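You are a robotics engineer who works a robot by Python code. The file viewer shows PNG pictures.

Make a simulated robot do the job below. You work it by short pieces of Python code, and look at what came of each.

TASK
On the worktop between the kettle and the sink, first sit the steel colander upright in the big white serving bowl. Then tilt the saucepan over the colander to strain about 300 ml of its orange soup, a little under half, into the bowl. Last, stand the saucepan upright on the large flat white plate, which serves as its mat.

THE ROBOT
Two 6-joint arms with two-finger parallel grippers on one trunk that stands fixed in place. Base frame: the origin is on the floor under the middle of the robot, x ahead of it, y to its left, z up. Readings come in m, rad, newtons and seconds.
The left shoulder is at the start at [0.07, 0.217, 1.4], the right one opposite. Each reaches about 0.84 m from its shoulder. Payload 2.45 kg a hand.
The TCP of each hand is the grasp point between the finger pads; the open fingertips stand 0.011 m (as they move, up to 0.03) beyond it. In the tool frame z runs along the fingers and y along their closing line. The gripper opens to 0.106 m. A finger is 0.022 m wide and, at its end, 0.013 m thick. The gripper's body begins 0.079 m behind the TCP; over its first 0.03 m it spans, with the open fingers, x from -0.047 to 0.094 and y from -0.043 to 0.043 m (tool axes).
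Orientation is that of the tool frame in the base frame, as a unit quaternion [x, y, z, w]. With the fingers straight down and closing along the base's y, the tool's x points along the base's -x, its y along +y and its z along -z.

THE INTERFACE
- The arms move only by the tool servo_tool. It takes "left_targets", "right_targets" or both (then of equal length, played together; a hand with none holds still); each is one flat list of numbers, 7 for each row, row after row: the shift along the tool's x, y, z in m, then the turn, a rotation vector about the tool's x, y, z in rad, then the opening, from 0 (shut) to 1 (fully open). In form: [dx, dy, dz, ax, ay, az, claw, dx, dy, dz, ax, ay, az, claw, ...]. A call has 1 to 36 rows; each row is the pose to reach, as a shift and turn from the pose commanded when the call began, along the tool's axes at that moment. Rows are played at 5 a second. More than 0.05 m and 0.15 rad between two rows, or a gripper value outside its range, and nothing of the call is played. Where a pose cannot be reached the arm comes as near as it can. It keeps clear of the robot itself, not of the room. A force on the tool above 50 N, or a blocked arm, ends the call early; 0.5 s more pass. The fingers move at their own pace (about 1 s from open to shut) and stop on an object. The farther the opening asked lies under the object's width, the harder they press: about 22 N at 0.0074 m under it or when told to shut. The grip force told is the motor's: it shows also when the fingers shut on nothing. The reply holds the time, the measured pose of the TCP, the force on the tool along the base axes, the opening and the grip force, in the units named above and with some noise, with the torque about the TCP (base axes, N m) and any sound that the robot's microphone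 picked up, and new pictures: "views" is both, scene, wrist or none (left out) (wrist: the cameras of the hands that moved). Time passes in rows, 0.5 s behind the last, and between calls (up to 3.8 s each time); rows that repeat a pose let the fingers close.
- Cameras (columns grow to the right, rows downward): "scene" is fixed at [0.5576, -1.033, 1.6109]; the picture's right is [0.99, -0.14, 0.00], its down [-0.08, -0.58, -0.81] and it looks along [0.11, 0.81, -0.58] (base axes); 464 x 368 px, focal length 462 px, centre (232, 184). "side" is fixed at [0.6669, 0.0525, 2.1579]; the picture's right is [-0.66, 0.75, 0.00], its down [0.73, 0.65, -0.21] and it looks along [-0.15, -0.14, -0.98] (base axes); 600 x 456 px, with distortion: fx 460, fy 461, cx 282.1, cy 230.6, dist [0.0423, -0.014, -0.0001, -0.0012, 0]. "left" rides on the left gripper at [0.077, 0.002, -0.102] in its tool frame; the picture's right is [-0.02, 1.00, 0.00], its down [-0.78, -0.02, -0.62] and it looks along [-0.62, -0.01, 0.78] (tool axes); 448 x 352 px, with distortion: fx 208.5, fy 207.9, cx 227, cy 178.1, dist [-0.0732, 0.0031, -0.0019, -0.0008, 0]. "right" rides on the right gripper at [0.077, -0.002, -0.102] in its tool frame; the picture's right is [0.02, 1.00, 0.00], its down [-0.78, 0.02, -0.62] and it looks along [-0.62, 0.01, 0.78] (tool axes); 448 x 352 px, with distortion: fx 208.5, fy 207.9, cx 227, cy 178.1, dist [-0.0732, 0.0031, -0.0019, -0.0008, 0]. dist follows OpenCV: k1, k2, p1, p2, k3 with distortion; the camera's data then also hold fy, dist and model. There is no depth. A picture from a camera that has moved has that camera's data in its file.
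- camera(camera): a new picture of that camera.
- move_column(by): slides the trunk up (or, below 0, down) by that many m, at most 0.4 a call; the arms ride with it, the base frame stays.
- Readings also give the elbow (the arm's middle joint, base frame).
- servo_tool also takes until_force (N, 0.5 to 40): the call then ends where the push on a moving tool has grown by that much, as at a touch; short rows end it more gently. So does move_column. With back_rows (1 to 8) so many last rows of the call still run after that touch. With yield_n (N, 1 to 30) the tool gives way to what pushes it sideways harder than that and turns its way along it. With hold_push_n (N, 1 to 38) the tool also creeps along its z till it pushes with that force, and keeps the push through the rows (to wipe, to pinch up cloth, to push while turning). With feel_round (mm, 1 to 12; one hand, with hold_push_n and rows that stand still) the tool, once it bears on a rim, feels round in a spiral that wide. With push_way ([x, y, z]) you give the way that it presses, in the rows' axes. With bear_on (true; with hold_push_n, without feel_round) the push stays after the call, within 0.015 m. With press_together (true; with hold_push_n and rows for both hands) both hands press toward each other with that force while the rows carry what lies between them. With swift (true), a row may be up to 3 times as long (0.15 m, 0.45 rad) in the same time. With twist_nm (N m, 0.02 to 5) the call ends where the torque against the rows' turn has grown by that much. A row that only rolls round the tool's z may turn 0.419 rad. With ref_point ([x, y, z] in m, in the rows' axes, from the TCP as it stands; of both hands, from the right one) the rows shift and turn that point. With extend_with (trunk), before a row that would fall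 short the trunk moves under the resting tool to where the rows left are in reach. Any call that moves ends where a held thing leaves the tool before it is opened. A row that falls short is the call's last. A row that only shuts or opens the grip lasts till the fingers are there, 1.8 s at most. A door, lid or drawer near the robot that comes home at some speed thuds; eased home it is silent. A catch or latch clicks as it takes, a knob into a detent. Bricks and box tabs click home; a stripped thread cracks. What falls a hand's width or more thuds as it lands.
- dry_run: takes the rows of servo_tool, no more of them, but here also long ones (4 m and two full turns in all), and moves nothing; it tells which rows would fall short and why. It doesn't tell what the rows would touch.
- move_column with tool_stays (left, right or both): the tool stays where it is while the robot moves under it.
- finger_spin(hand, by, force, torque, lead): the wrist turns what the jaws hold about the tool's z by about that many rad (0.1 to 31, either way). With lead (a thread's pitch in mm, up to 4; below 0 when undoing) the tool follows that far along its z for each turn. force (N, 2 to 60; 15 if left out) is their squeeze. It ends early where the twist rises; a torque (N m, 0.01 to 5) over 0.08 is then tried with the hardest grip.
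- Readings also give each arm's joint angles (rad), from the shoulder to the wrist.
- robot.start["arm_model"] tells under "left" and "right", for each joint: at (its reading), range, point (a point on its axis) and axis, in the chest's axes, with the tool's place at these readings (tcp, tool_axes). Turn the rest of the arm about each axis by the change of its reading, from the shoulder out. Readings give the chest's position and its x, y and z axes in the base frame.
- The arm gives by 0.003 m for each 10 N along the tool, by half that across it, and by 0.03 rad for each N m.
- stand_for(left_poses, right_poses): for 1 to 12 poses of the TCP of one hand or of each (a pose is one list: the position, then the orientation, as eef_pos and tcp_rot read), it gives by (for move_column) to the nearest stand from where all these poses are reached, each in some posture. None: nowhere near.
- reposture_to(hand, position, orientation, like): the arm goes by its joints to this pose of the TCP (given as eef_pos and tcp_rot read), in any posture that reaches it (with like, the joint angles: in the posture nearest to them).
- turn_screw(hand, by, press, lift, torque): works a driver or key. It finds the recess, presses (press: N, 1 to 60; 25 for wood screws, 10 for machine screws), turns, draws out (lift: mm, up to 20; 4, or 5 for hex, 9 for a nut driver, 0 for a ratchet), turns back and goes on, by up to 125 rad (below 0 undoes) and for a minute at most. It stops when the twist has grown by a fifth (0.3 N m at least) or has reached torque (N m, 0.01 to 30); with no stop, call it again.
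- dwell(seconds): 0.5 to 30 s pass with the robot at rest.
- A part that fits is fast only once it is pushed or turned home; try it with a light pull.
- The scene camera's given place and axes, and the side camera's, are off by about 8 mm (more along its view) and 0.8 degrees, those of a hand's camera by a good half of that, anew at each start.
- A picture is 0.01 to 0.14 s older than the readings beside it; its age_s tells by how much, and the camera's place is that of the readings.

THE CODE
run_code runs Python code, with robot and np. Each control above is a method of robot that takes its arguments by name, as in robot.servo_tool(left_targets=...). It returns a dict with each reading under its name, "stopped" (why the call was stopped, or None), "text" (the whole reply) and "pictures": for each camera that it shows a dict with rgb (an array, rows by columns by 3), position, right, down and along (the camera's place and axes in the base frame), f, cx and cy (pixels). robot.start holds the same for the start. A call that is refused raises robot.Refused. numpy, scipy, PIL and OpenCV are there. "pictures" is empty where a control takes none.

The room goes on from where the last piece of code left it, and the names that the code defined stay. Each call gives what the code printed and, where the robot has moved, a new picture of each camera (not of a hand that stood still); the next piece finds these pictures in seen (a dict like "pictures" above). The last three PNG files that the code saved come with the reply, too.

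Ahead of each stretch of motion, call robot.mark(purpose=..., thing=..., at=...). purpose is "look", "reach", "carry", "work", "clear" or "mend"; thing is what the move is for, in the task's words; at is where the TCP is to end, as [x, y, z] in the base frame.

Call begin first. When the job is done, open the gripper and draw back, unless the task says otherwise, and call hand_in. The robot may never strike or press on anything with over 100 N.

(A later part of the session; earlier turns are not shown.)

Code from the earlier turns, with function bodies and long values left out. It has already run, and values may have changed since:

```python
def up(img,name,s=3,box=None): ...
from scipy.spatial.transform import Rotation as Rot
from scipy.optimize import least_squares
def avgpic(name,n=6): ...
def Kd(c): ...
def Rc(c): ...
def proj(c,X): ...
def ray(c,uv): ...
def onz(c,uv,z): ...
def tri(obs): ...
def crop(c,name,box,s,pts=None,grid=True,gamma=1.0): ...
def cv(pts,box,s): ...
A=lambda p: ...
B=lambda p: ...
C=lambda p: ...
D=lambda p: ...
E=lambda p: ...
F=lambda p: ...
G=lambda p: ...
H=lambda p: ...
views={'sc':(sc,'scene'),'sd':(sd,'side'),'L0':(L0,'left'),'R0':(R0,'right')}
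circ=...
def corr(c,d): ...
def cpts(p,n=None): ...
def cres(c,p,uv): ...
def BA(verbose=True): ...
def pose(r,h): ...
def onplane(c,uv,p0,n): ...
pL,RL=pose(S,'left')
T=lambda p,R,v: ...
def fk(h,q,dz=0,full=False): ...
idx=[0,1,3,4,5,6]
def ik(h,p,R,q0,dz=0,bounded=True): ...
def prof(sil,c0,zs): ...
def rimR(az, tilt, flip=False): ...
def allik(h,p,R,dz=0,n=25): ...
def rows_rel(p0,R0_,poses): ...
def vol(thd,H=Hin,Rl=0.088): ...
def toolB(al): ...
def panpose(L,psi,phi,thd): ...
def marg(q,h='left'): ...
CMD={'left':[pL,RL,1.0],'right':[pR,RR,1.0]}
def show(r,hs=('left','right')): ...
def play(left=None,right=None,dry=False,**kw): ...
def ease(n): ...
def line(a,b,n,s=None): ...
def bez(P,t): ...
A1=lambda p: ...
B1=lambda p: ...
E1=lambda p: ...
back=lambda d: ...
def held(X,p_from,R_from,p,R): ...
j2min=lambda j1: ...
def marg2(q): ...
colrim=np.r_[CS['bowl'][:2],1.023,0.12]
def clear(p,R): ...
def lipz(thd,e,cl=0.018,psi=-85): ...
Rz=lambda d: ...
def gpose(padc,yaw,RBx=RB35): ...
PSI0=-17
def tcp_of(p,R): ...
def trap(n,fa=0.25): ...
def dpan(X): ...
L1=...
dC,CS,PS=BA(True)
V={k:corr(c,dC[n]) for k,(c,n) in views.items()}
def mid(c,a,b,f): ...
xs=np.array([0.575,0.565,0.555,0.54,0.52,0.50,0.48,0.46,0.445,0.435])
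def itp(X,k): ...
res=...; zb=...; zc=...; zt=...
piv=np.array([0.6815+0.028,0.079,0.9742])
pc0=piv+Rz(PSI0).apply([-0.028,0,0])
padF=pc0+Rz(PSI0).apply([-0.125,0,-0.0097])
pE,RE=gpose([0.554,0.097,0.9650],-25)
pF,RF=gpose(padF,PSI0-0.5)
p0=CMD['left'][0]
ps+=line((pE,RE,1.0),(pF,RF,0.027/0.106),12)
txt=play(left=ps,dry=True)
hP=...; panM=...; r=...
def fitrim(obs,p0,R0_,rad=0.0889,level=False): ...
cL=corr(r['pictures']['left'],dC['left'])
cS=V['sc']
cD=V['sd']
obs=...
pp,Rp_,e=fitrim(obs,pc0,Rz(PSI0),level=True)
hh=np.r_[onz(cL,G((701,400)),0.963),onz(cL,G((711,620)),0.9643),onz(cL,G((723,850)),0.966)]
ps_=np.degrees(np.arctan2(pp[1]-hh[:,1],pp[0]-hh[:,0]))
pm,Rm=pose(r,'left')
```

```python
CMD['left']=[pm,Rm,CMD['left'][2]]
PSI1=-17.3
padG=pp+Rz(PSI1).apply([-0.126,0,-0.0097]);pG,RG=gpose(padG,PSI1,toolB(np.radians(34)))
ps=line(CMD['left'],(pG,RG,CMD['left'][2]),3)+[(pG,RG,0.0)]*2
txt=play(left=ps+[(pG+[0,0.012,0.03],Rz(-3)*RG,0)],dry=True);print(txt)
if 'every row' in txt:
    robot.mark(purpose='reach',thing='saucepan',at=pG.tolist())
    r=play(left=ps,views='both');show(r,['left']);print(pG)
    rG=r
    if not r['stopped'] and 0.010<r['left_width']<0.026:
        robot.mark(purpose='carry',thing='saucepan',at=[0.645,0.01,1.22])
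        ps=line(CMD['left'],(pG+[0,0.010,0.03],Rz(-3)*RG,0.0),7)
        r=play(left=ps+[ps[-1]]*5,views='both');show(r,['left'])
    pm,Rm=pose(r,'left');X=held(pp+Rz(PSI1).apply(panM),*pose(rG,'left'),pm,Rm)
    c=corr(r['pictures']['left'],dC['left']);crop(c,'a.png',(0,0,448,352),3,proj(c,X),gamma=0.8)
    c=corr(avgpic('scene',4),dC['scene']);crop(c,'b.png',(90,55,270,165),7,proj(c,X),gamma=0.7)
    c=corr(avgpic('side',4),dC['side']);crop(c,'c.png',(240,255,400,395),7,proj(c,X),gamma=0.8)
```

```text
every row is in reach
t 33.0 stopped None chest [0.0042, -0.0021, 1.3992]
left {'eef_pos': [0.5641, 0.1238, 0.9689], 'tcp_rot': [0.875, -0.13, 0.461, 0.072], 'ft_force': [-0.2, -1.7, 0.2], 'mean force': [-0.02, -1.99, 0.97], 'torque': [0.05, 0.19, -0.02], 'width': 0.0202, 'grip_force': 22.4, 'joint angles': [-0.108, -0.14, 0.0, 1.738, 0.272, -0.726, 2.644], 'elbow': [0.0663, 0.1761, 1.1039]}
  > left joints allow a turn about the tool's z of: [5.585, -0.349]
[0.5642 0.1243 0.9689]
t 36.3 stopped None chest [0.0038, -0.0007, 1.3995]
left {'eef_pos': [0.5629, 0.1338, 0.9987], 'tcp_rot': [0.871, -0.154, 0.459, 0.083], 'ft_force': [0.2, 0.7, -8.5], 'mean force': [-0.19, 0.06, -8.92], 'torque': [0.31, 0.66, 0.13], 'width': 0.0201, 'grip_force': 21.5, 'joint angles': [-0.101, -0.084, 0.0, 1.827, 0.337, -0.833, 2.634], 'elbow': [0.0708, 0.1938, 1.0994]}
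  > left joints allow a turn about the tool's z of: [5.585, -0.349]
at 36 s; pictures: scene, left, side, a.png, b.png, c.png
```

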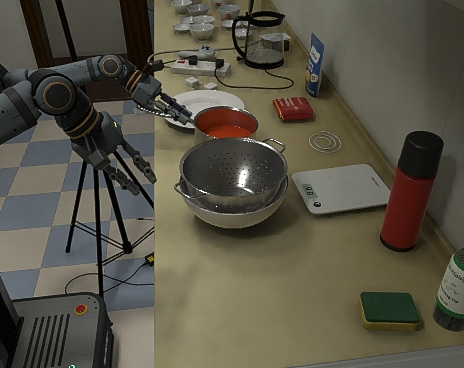

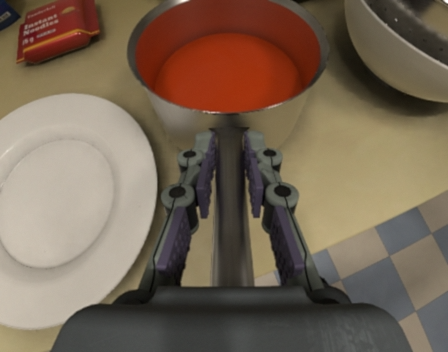

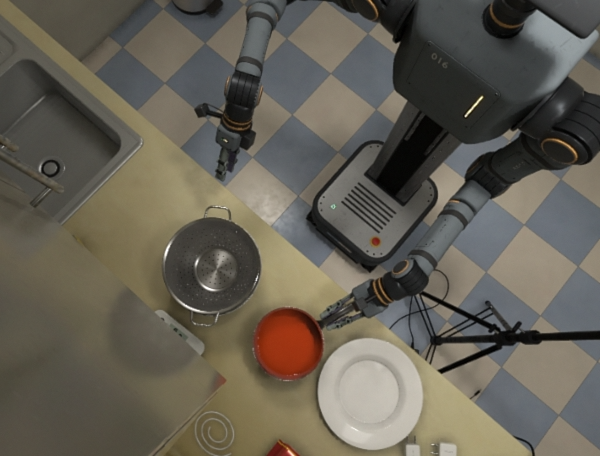

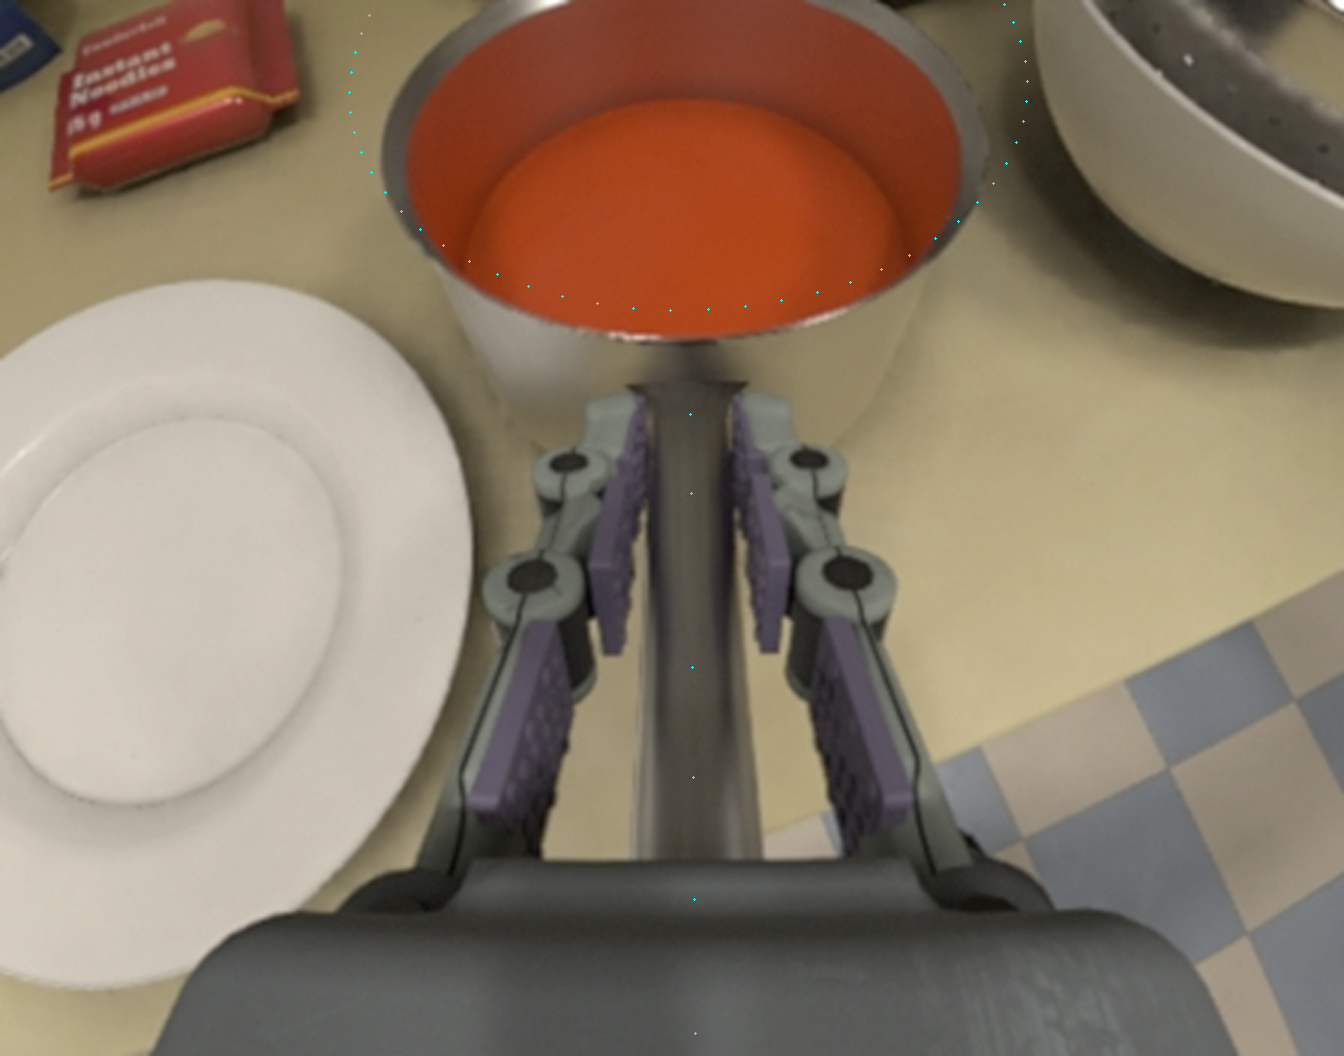

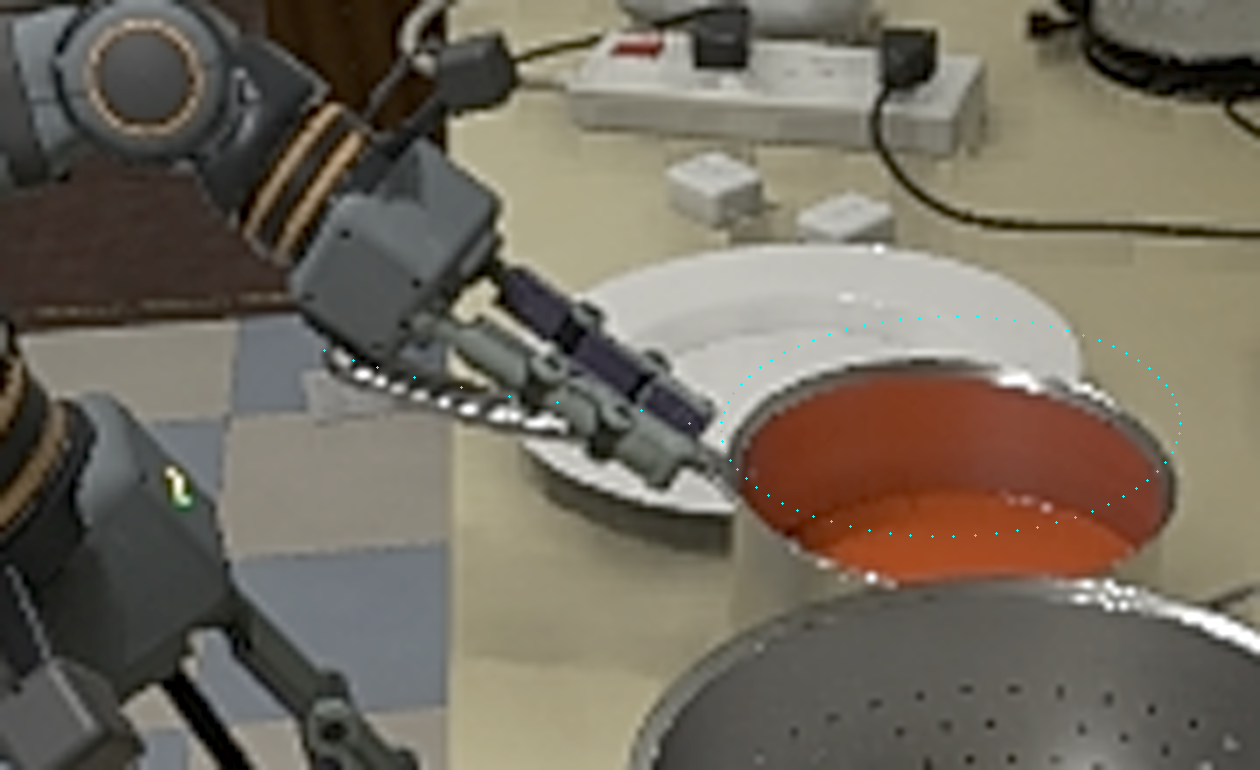

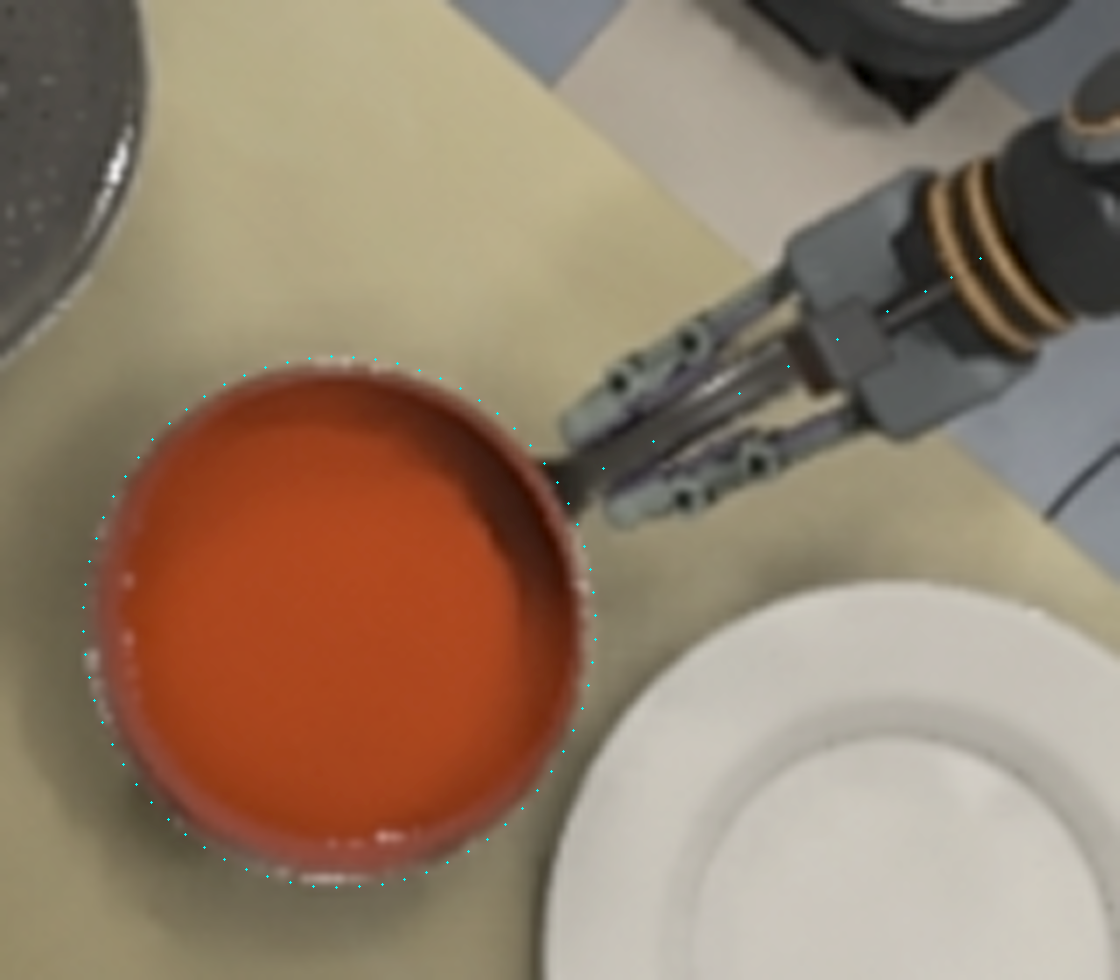

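```python
cL=corr(r['pictures']['left'],dC['left'])
obs=[(cL,G([(490,3),(430,52),(392,110),(380,160),(398,225),(440,270),(510,308),(600,334),(680,342),(770,333),(860,305),(930,262),(975,205),(988,150),(965,85),(920,35),(880,5)])),
 (cS,cv([(727,465),(755,412),(830,370),(930,357),(1040,372),(1130,420),(1177,495),(1155,550),(750,515),(820,563)],(90,55),7)),
 (cD,cv([(90,620),(125,490),(205,398),(335,359),(460,390),(550,478),(589,605),(560,745),(470,845),(340,884),(215,848),(120,752)],(240,255),7))]
p2,R2,e=fitrim(obs,pp,Rz(PSI1-3));print(p2,np.degrees((Rz(-PSI1+3)*R2).as_rotvec()),e)
pg_,Rg_=pose(rG,'left')
print('before',Rg_.inv().apply(pp+Rz(PSI1).apply(hP)-pg_))
print('now',Rm.inv().apply(p2+R2.apply(hP)-pm))
print('far bottom',p2+R2.apply([[0.078,0,-0.091],[0.086,0,-0.091]]))
print('tool tilt',np.degrees((Rm*CMD['left'][1].inv()).as_rotvec()))
c=corr(avgpic('scene',8),dC['scene']);crop(c,'b.png',(115,70,215,140),13,None,gamma=0.6)
c=corr(avgpic('right',6),dC['right']);print(proj(c,[pm,p2]));crop(c,'a.png',(130,200,300,310),8,None,gamma=0.6)
```

```text
[0.689  0.0889 0.9811] [0.6752 5.7912 0.    ] 0.45291099964183956
before [[ 0.0084 -0.0005  0.0259]
 [-0.     -0.0005  0.0074]
 [-0.0202 -0.0007 -0.0212]
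 [-0.031  -0.0007 -0.0381]
 [-0.0406 -0.0008 -0.0557]
 [-0.05   -0.0009 -0.0735]
 [-0.056  -0.0009 -0.0876]
 [-0.0599 -0.0009 -0.0971]
 [-0.0635  0.     -0.1088]]
now [[-0.0013 -0.0017  0.0331]
 [-0.0078 -0.0017  0.0138]
 [-0.025  -0.0018 -0.0167]
 [-0.034  -0.0018 -0.0345]
 [-0.0417 -0.0018 -0.0531]
 [-0.0493 -0.0018 -0.0717]
 [-0.0538 -0.0018 -0.0863]
 [-0.0568 -0.0018 -0.0961]
 [-0.0592 -0.0007 -0.1081]]
far bottom [[0.7535 0.0662 0.8827]
 [0.761  0.0635 0.8819]]
tool tilt [-0.0378  0.4302  0.1488]
[[182.9797 264.3739]
 [148.5247 223.8315]]
at 36 s; pictures: b.png, a.png
```

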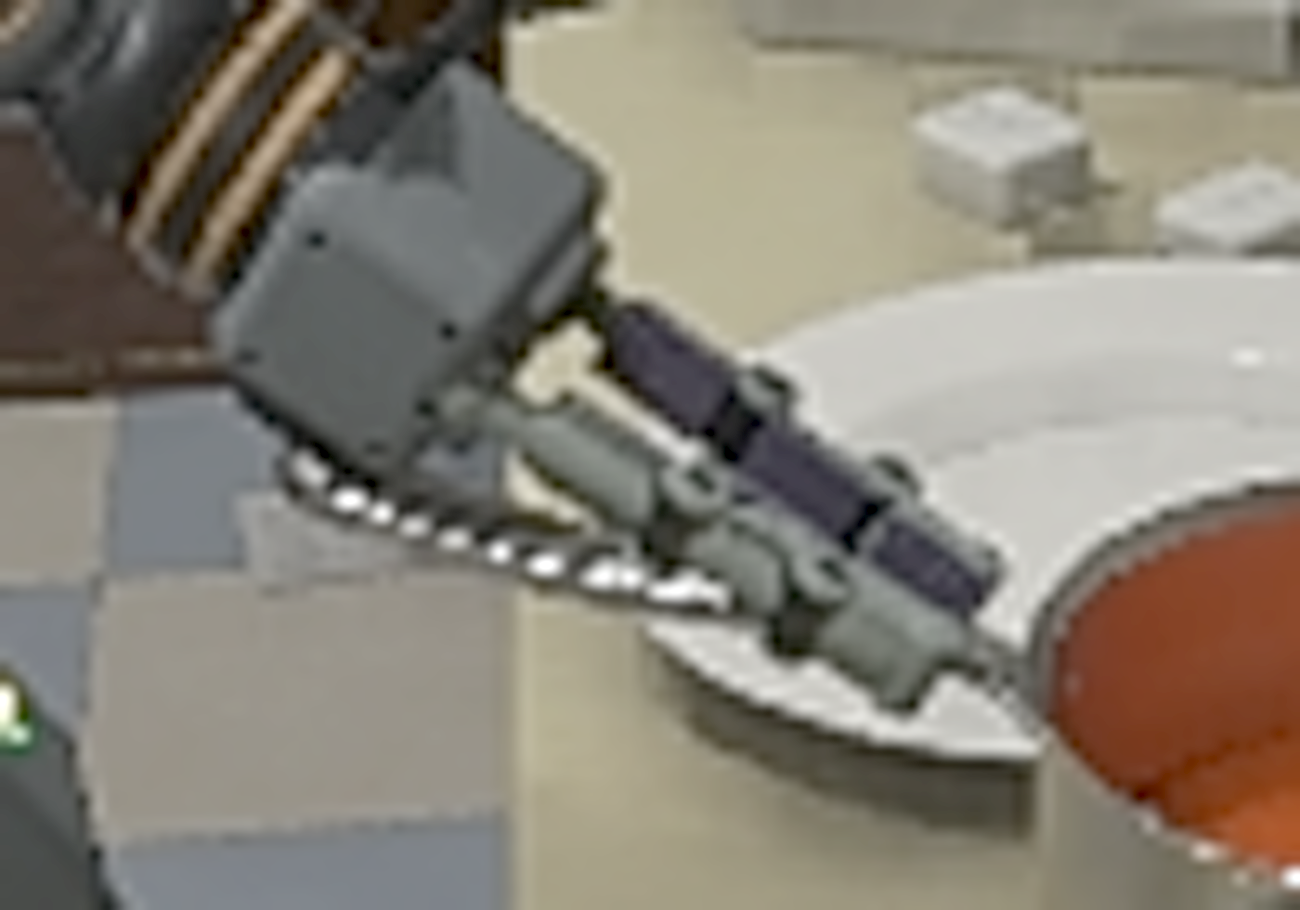

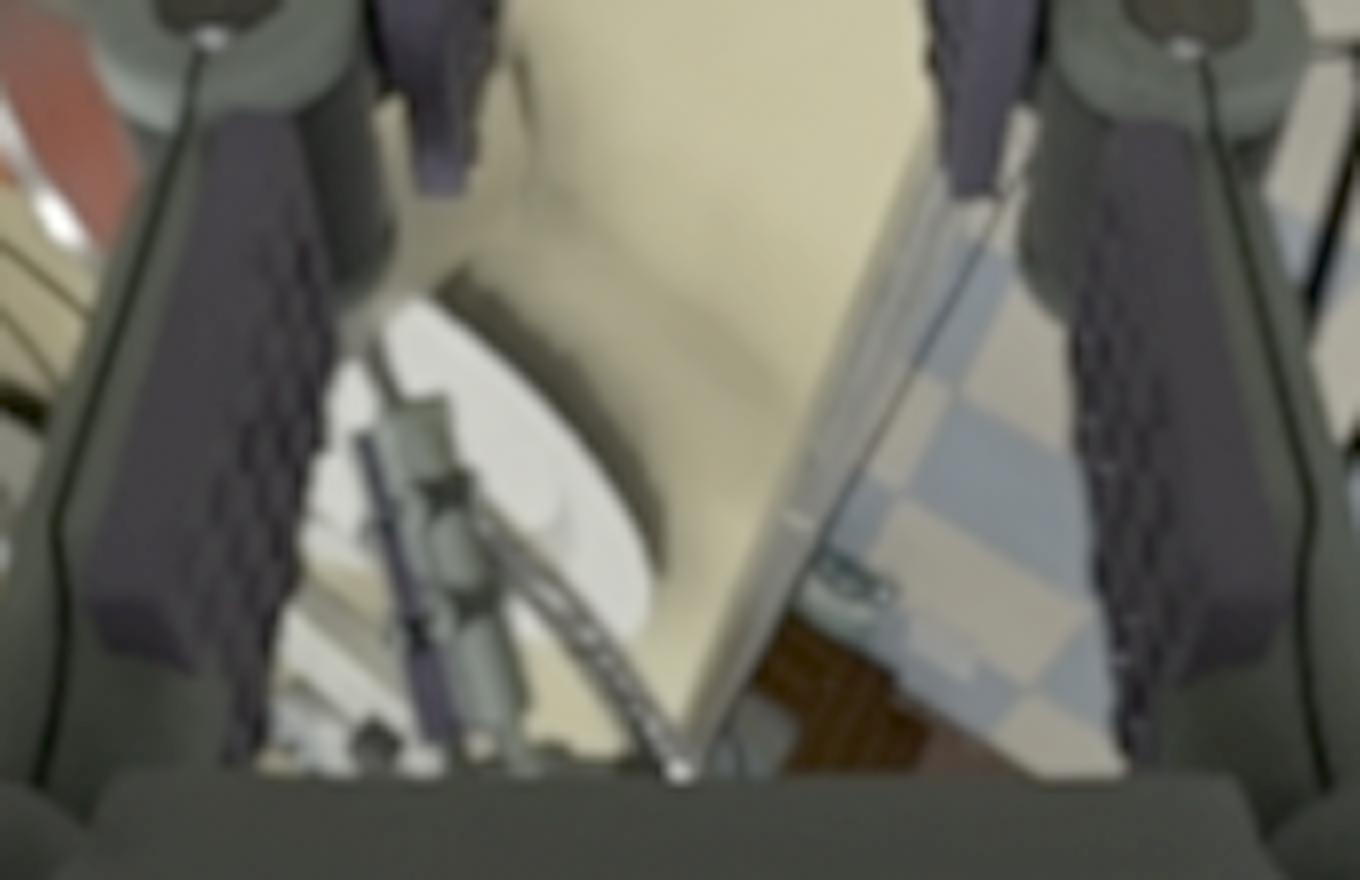

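```python
X=onplane(cL,G([(537,622),(498,800),(840,620),(884,797),(532,577),(847,574),(610,567),(765,563),(647,397),(735,395)]),T(pm,Rm,[0.011,0,0]),Rm.apply([1,0,0]));print(Rm.inv().apply(X-pm))
X=onplane(V['L0'],G([(188,675),(1200,665),(255,690),(355,820),(1135,680),(1035,815)]),T(pL,RL,[0.012,0,0]),RL.apply([1,0,0]));print(RL.inv().apply(X-pL))
def toolD(pitch,sg=1): return toolB(np.radians(pitch))*Rot.from_rotvec([0,0,sg*np.pi/2])
PSI2=PSI1-3
edge=p2+R2.apply([0.080,0,-0.091]);Rlev=Rz(PSI2)*R2.inv()
pflat=edge+Rlev.apply(p2-edge);print('flat',pflat)
pDn=edge+Rlev.apply(pm-edge);RDn=Rlev*Rm;print(pDn)
tD=np.array([-0.258+0.076,0,-0.0075])
q=np.array(r['left_joint angles']);q00=q.copy()
for sg in (1,-1):
    q=q00.copy();print('sg',sg)
    for s in np.linspace(0,1,6):
        R=Rz(PSI2)*toolB(np.radians(28*(1-s)))*Rot.from_rotvec([0,0,sg*s*np.pi/2]);p=pDn+(pflat+Rz(PSI2).apply(tD)-pDn)*s
        q,e=ik('left',p,R,q,bounded=False);print(q.round(2),round(e,4))
    RD=toolD(0,sg)
    for pc,psi in [(pflat+[0,0,0.05],-22),(pflat+[0,0,0.11],-28),(np.array([0.67,0.04,1.135]),-42),(np.array([0.65,-0.02,1.14]),-58)]:
        q,e=ik('left',pc+Rz(psi).apply(tD),Rz(psi)*RD,q,bounded=False);print('carry',psi,q.round(2),round(e,4),round(marg2(q),2))
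    qq=q.copy()
RD=toolD(0,1)
for psi in (-55,-60,-65,-70,-75,-80,-85):
    o=[];q=qq.copy();q[6]-=np.pi
    for thd,zl in ((15,1.125),(33,1.10),(50,1.085)):
        a=np.radians(psi);p,R=panpose(np.r_[colrim[:2]-0.015*np.array([np.cos(a),np.sin(a)]),zl],a,0,thd)
        q,e=ik('left',p+R.apply(tD),R*RD,q,bounded=False);o.append((q[idx].round(2).tolist(),float(round(e,3)),float(round(marg2(q),2))))
    print(psi,o)
```

```text
[[ 0.011  -0.0217 -0.0389]
 [ 0.011  -0.0212 -0.0649]
 [ 0.011   0.0196 -0.0392]
 [ 0.011   0.0196 -0.0649]
 [ 0.011  -0.0242 -0.0297]
 [ 0.011   0.0224 -0.0299]
 [ 0.011  -0.0127 -0.0276]
 [ 0.011   0.0106 -0.0272]
 [ 0.011  -0.01    0.0292]
 [ 0.011   0.0095  0.0294]]
[[ 0.012  -0.0647 -0.0514]
 [ 0.012   0.0651 -0.0513]
 [ 0.012  -0.054  -0.0535]
 [ 0.012  -0.0341 -0.0698]
 [ 0.012   0.055  -0.0532]
 [ 0.012   0.0352 -0.0697]]
flat [0.6804 0.0933 0.9735]
[0.5533 0.1387 0.9775]
sg 1
[-0.17 -0.04  0.    1.76  0.53 -0.62  2.48] 0.0
[-0.22 -0.01  0.    1.74  0.75 -0.49  1.98] 0.0
[-0.26  0.01  0.    1.7   1.09 -0.38  1.35] 0.0
[-0.28  0.02  0.    1.65  1.58 -0.35  0.57] 0.0
[-0.29  0.04  0.    1.58  2.05 -0.39 -0.2 ] 0.0
[-0.29  0.05  0.    1.5   2.37 -0.5  -0.82] 0.0
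carry -22 [-0.34  0.09  0.    1.7   2.15 -0.42 -0.53] 0.0 0.24
carry -28 [-0.33  0.28  0.    1.86  1.95 -0.41 -0.12] 0.0 0.43
carry -42 [-0.18  0.4   0.    1.87  1.84 -0.62  0.15] 0.0 0.56
carry -58 [ 0.05  0.34  0.    1.64  1.84 -0.99  0.14] 0.0 0.5
sg -1
[-0.17 -0.04  0.    1.76  0.53 -0.62  2.48] 0.0
[-0.22 -0.01  0.    1.74  0.75 -0.49  2.61] 0.0
[-0.26  0.01  0.    1.7   1.09 -0.38  2.61] 0.0
[-0.28  0.02  0.    1.65  1.58 -0.35  2.46] 0.0
[-0.29  0.04  0.    1.58  2.05 -0.39  2.31] 0.0
[-0.29  0.05  0.    1.5   2.37 -0.5   2.32] 0.0
carry -22 [-0.34  0.09  0.    1.7   2.15 -0.42  2.61] 0.0 0.24
carry -28 [-0.33  0.28  0.    1.86  1.95 -0.41  3.02] 0.0 -0.02
carry -42 [-0.18  0.4   0.    1.87  1.85 -0.62  3.29] 0.0 -0.29
carry -58 [ 0.05  0.34  0.    1.64  1.84 -0.99  3.28] 0.0 -0.28
-55 [([-0.01, 0.02, 2.12, 1.02, -1.21, 0.74], 0.0, 0.18), ([0.32, -0.29, 2.11, 0.49, -1.76, 0.88], 0.0, -0.1), ([0.68, -0.52, 1.82, 0.05, -2.01, 0.88], 0.0, -0.24)]
-60 [([0.1, 0.13, 1.99, 1.18, -1.23, 0.69], 0.0, 0.29), ([0.41, -0.13, 1.99, 0.69, -1.73, 0.9], 0.0, 0.08), ([0.75, -0.4, 1.73, 0.24, -2.01, 0.89], 0.0, -0.1)]
-65 [([0.22, 0.19, 1.83, 1.3, -1.28, 0.61], 0.0, 0.35), ([0.5, -0.04, 1.85, 0.84, -1.71, 0.86], 0.0, 0.2), ([0.81, -0.31, 1.62, 0.38, -2.0, 0.86], 0.0, 0.01)]
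-70 [([0.35, 0.21, 1.65, 1.39, -1.36, 0.52], 0.0, 0.4), ([0.59, 0.02, 1.7, 0.94, -1.71, 0.78], 0.0, 0.28), ([0.88, -0.24, 1.5, 0.49, -1.98, 0.8], 0.0, 0.03)]
-75 [([0.48, 0.21, 1.45, 1.44, -1.45, 0.42], 0.0, 0.44), ([0.69, 0.05, 1.52, 1.01, -1.73, 0.67], 0.0, 0.28), ([0.96, -0.19, 1.35, 0.57, -1.95, 0.72], 0.0, 0.05)]
-80 [([0.64, 0.19, 1.21, 1.45, -1.55, 0.3], 0.0, 0.45), ([0.8, 0.06, 1.32, 1.05, -1.75, 0.55], 0.0, 0.26), ([1.05, -0.15, 1.18, 0.63, -1.93, 0.62], 0.0, 0.08)]
-85 [([0.83, 0.17, 0.89, 1.43, -1.63, 0.14], 0.0, 0.3), ([0.94, 0.06, 1.07, 1.06, -1.76, 0.4], 0.0, 0.25), ([1.15, -0.13, 0.97, 0.67, -1.89, 0.5], 0.0, 0.12)]
at 36 s; pictures: none, as the robot has not moved
```

```python
# level the pan about its far edge, then open
rv=Rlev.as_rotvec();pc_,Rc2=CMD['left'][:2]
ps=[(edge+Rot.from_rotvec(rv*t).apply(pc_-edge)-[0,0,0.0005*t],Rot.from_rotvec(rv*t*0.94)*Rc2,0.0) for t in ease(6)]
gO=0.06/0.106
ps+=[(ps[-1][0],ps[-1][1],gO)]
# handle samples in the pan frame
hx=np.linspace(-0.258,-0.10,60);o=np.argsort(hP[:,0]);hz=np.interp(hx,hP[o,0],hP[o,2])
HB=np.array([[x,y,z+dz] for x,z in zip(hx,hz) for y in(-0.011,0,0.011) for dz in(-0.006,0.006)])
def dbox(X,lo,hi): 
    d=np.maximum(np.array(lo)-X,X-np.array(hi));return (np.linalg.norm(np.maximum(d,0),axis=1)+np.minimum(d.max(1),0)).min()
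def hclear(p,R,w,pp_,Rp2):
    X=R.inv().apply(pp_+Rp2.apply(HB)-p);Xa=X.copy();Xa[:,1]=np.abs(X[:,1])
    return [dbox(X,[-0.029,-0.043,-0.14],[0.029,0.043,-0.079]),dbox(X,[-0.047,-0.018,-0.125],[0,0.018,-0.0875]),dbox(Xa,[-0.012,w/2,-0.035],[0.012,0.08,0.03]),dbox(Xa,[-0.012,0.022,-0.08],[0.012,0.08,-0.06])]
Rf=Rz(PSI2);t0_=Rf.inv().apply(ps[-1][0]-pflat);print(t0_)
tI=np.array([-0.258+0.074,0,-0.0081+0.003]);Rst=ps[-1][1];dR0=Rst*(Rf*toolB(np.radians(28.5))).inv()
sm=lambda s,a,b:(lambda u:u*u*(3-2*u))(np.clip((s-a)/(b-a),0,1))
ps2=[];n=22
for i in range(1,n+1):
    s=i/n
    x=t0_[0]+(tI[0]-0.006-t0_[0])*sm(s,0,0.36)+0.006*sm(s,0.7,1);z=t0_[2]+(tI[2]-t0_[2])*sm(s,0.1,0.6)
    R=Rot.from_rotvec(dR0.as_rotvec()*(1-sm(s,0,0.4)))*Rf*toolB(np.radians(28.5*(1-sm(s,0.08,0.68))))*Rot.from_rotvec([0,0,np.pi/2*sm(s,0.22,1)])
    ps2.append((pflat+Rf.apply([x,t0_[1]*(1-s),z]),R,gO))
cl=np.array([hclear(p,R,0.06,pflat,Rf) for p,R,g in ps2]);print(cl.T.round(3))
print(max((a[1].inv()*b[1]).magnitude() for a,b in zip(ps2,ps2[1:])))
txt=play(left=ps+ps2,dry=True);print(txt)
```

```text
[-0.1339 -0.0006  0.0038]
[[ 0.015  0.014  0.011  0.006 -0.001  0.005  0.01   0.011  0.01   0.01   0.01   0.01   0.011  0.011  0.011  0.011  0.01   0.009  0.008  0.006  0.005  0.005]
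 [ 0.001 -0.    -0.004 -0.001  0.007  0.013  0.018  0.019  0.019  0.018  0.018  0.019  0.019  0.019  0.019  0.019  0.019  0.017  0.016  0.015  0.014  0.013]
 [ 0.018  0.018  0.018  0.018  0.018  0.018  0.018  0.017  0.016  0.016  0.016  0.016  0.015  0.015  0.015  0.016  0.016  0.017  0.018  0.019  0.019  0.019]
 [ 0.026  0.025  0.023  0.02   0.016  0.013  0.01   0.01   0.008  0.008  0.009  0.007  0.005  0.004  0.003  0.004  0.004  0.005  0.006  0.007  0.007  0.007]]
0.1398081039215962
every row is in reach
at 36 s; pictures: scene, side
```

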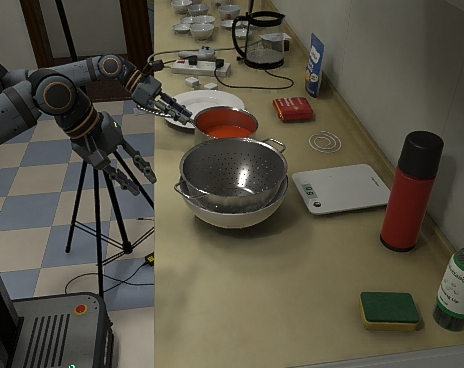

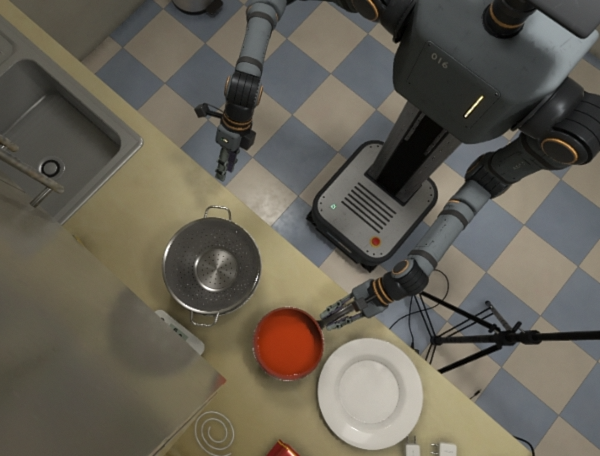

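```python
robot.mark(purpose='mend',thing='saucepan',at=ps[-1][0].tolist())
r=play(left=ps,views='both');show(r,['left'])
X=pflat+Rf.apply(panM)
c=corr(r['pictures']['left'],dC['left']);crop(c,'a.png',(0,0,448,352),3,proj(c,X),gamma=0.8)
c=corr(avgpic('side',4),dC['side']);crop(c,'c.png',(240,255,400,395),7,proj(c,X),gamma=0.8)
```

```text
t 38.4 stopped None chest [0.0018, -0.0016, 1.399]
left {'eef_pos': [0.5542, 0.1387, 0.9785], 'tcp_rot': [0.85, -0.151, 0.497, 0.094], 'ft_force': [0.9, 0.3, 2.9], 'torque': [0.11, 0.24, 0.03], 'width': 0.0602, 'grip_force': 0.0, 'joint angles': [-0.159, -0.038, 0.0, 1.773, 0.504, -0.656, 2.52], 'elbow': [0.0558, 0.2039, 1.0977]}
  > left joints allow a turn about the tool's z of: [5.411, -0.524]
at 38 s; pictures: scene, left, side, a.png, c.png
```

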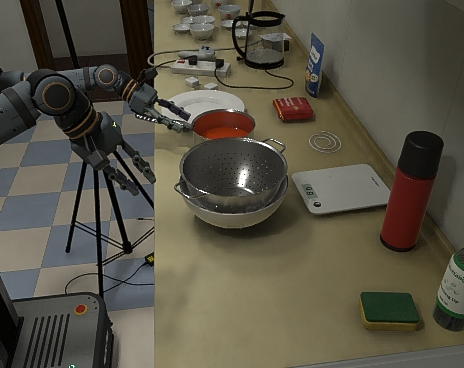

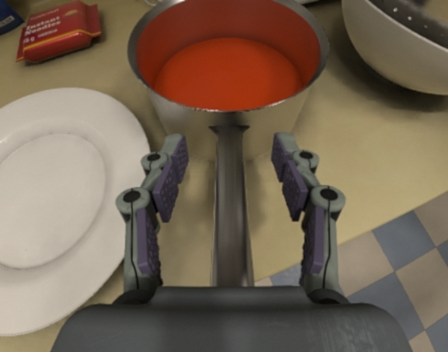

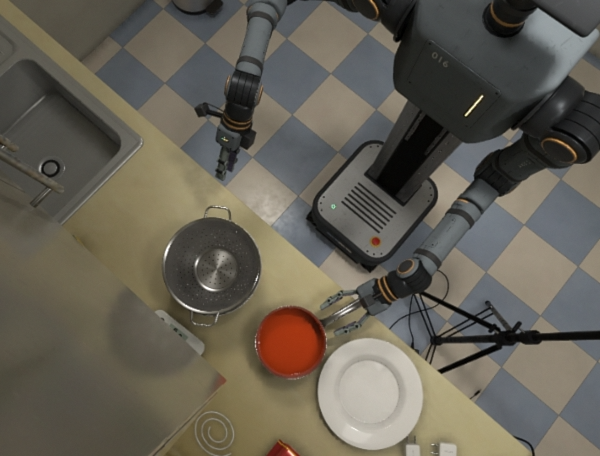

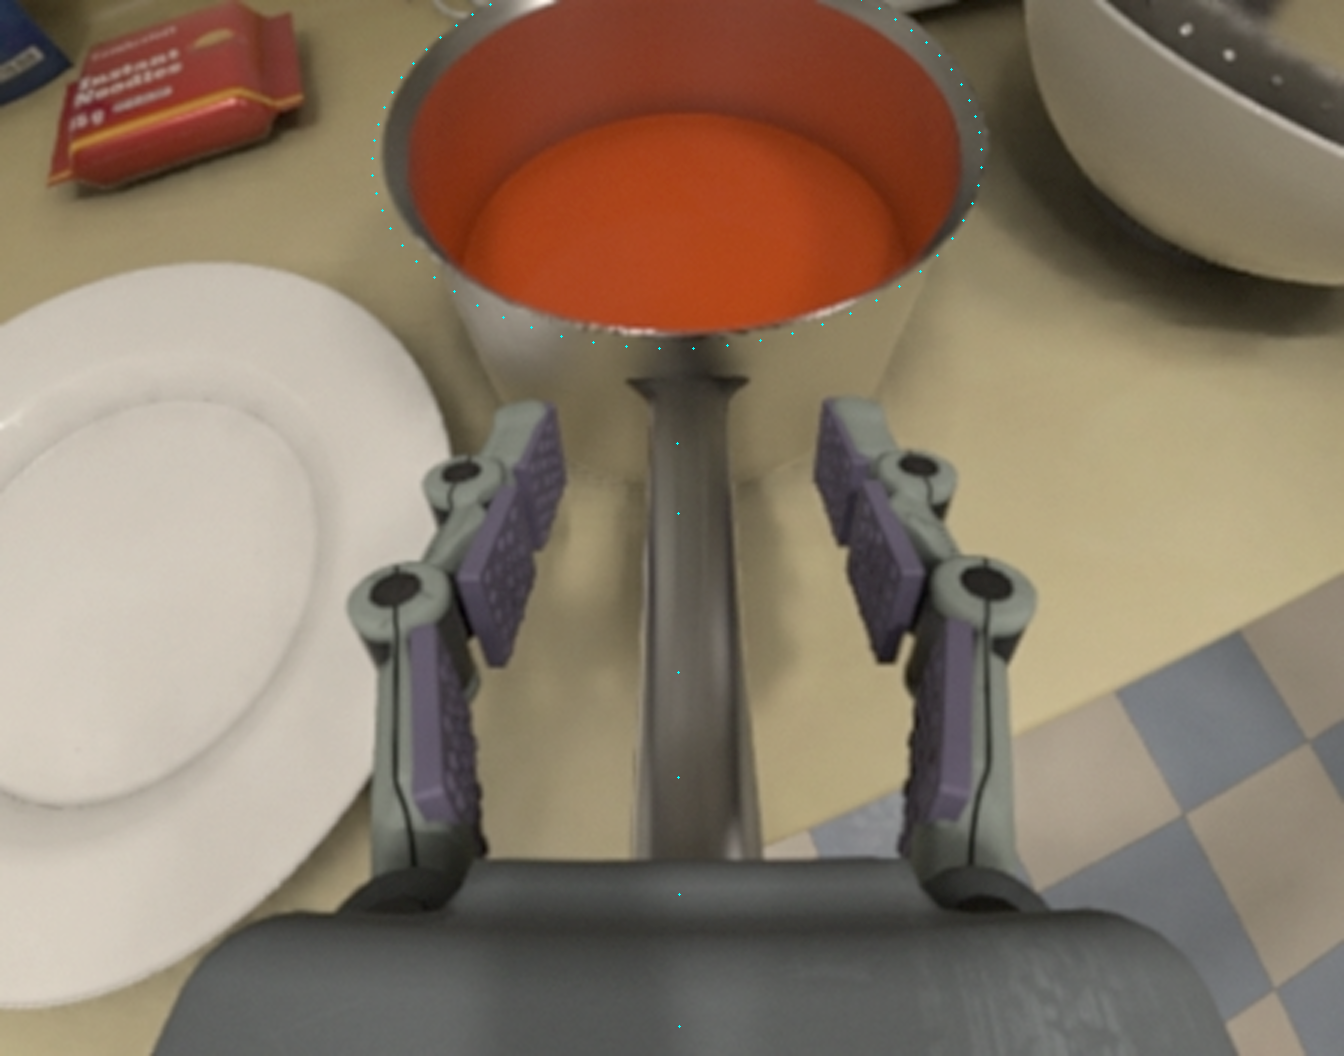

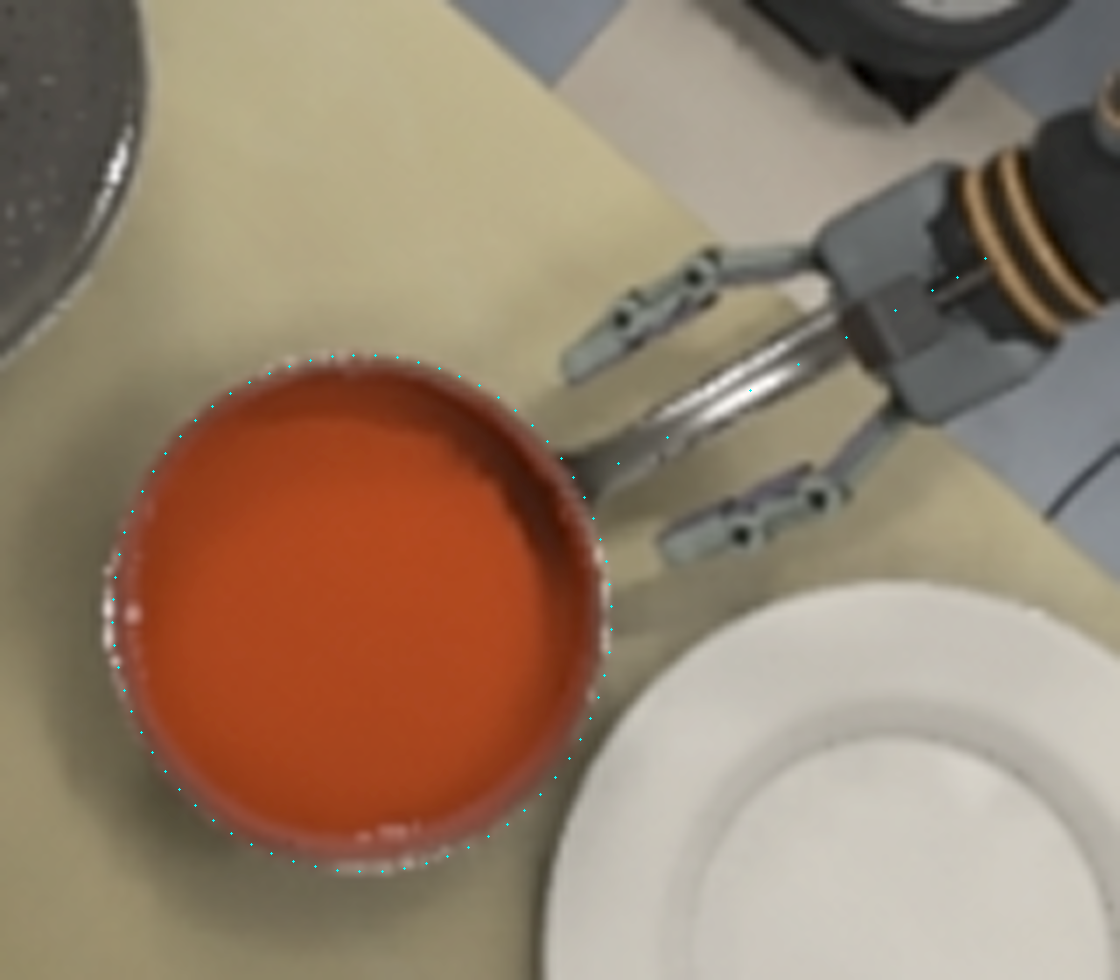

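```python
pflat=np.array([0.6810,0.0920,0.9741]);Rst=CMD['left'][1];t0_=Rf.inv().apply(CMD['left'][0]-pflat)
ps2=[];n=24
for i in range(1,n+1):
    s=i/n
    x=t0_[0]+(tI[0]-0.012-t0_[0])*sm(s,0.02,0.36)+0.012*sm(s,0.7,1);z=t0_[2]+0.009*sm(s,0,0.13)+(tI[2]-t0_[2]-0.009)*sm(s,0.25,0.8)
    R=Rot.from_rotvec(dR0.as_rotvec()*(1-sm(s,0,0.4)))*Rf*toolB(np.radians(28.5*(1-sm(s,0.17,0.72))))*Rot.from_rotvec([0,0,np.pi/2*sm(s,0.28,1)])
    ps2.append((pflat+Rf.apply([x,t0_[1]*(1-s),z]),R,gO))
cl=np.array([hclear(p,R,0.06,pflat,Rf) for p,R,g in ps2]);print(cl.T.round(3))
mx=max((a[1].inv()*b[1]).magnitude() for a,b in zip(ps2,ps2[1:]));print(mx)
txt=play(left=ps2,dry=True);print(txt)
if cl[1:].min()>0.003 and mx<0.15 and 'every row' in txt:
    robot.mark(purpose='mend',thing='saucepan',at=ps2[-1][0].tolist())
    r=play(left=ps2,views='both');show(r,['left']);print(ps2[-1][0])
    X=pflat+Rf.apply(panM)
    cL=corr(avgpic('left',4),dC['left']);crop(cL,'a.png',(0,0,448,352),3,proj(cL,X),gamma=0.7)
    c=corr(avgpic('scene',6),dC['scene']);crop(c,'b.png',(100,75,270,165),8,proj(c,X),gamma=0.7)
    c=corr(avgpic('side',4),dC['side']);crop(c,'c.png',(240,255,400,395),7,proj(c,X),gamma=0.8)
```

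```text
[[0.017 0.02  0.021 0.019 0.015 0.014 0.018 0.021 0.021 0.019 0.018 0.017 0.017 0.016 0.017 0.017 0.017 0.016 0.014 0.012 0.01  0.007 0.006 0.005]
 [0.002 0.005 0.006 0.003 0.011 0.02  0.026 0.03  0.029 0.028 0.026 0.026 0.025 0.025 0.025 0.025 0.025 0.025 0.023 0.02  0.018 0.016 0.014 0.013]
 [0.019 0.019 0.019 0.019 0.019 0.019 0.019 0.018 0.018 0.017 0.015 0.013 0.012 0.012 0.013 0.013 0.014 0.015 0.016 0.017 0.018 0.019 0.019 0.019]
 [0.028 0.031 0.033 0.031 0.029 0.026 0.021 0.017 0.012 0.009 0.008 0.005 0.006 0.008 0.008 0.006 0.005 0.004 0.005 0.005 0.006 0.007 0.007 0.007]]
0.13995505145647721
every row is in reach
at 38 s; pictures: scene, side
```

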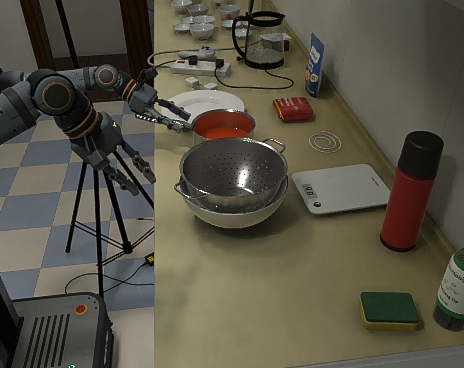

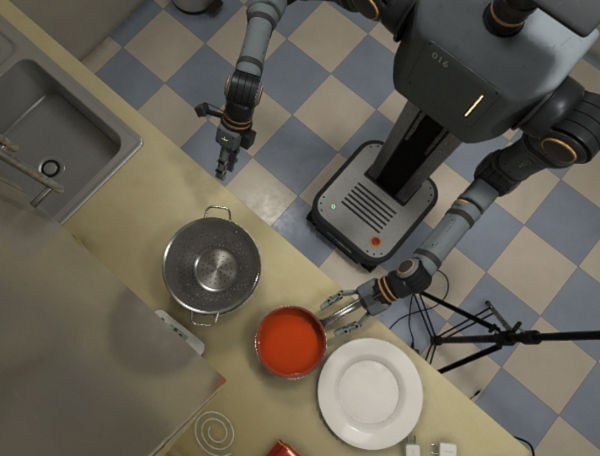

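```python
ps2=[]
for i in range(1,n+1):
    s=i/n
    x=t0_[0]+(tI[0]-0.014-t0_[0])*sm(s,0.02,0.36)+0.014*sm(s,0.7,1);z=t0_[2]+0.011*sm(s,0,0.14)+(tI[2]-t0_[2]-0.011)*sm(s,0.22,0.76)
    R=Rot.from_rotvec(dR0.as_rotvec()*(1-sm(s,0,0.4)))*Rf*toolB(np.radians(28.5*(1-sm(s,0.17,0.74))))*Rot.from_rotvec([0,0,np.pi/2*sm(s,0.28,1)])
    ps2.append((pflat+Rf.apply([x,t0_[1]*(1-s),z]),R,gO))
cl=np.array([hclear(p,R,0.06,pflat,Rf) for p,R,g in ps2]);print(cl[1:].min(0))
txt=play(left=ps2,dry=True);print(txt)
if cl[1:].min()>0.002 and 'every row' in txt:
    robot.mark(purpose='mend',thing='saucepan',at=ps2[-1][0].tolist())
    r=play(left=ps2,views='both');show(r,['left']);print(ps2[-1][0])
    X=pflat+Rf.apply(panM)
    cL=corr(avgpic('left',4),dC['left']);crop(cL,'a.png',(0,0,448,352),3,proj(cL,X),gamma=0.7)
    c=corr(avgpic('scene',6),dC['scene']);crop(c,'b.png',(100,75,270,165),8,proj(c,X),gamma=0.7)
    c=corr(avgpic('side',4),dC['side']);crop(c,'c.png',(240,255,400,395),7,proj(c,X),gamma=0.8)
```

```text
[0.005  0.005  0.0128 0.004 ]
every row is in reach
t 44.4 stopped None chest [0.0015, -0.0012, 1.399]
left {'eef_pos': [0.508, 0.1549, 0.9689], 'tcp_rot': [-0.406, 0.58, -0.579, 0.405], 'ft_force': [0.1, -0.7, 0.2], 'torque': [0.0, 0.02, 0.02], 'width': 0.0602, 'grip_force': 0.0, 'joint angles': [-0.304, 0.042, 0.0, 1.531, 2.353, -0.487, -0.801], 'elbow': [0.0112, 0.2301, 1.1072]}
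  > left joints allow a turn about the tool's z of: [2.094, -3.84]
[0.5084 0.1558 0.969 ]
at 44 s; pictures: scene, left, side, a.png, b.png, c.png
```

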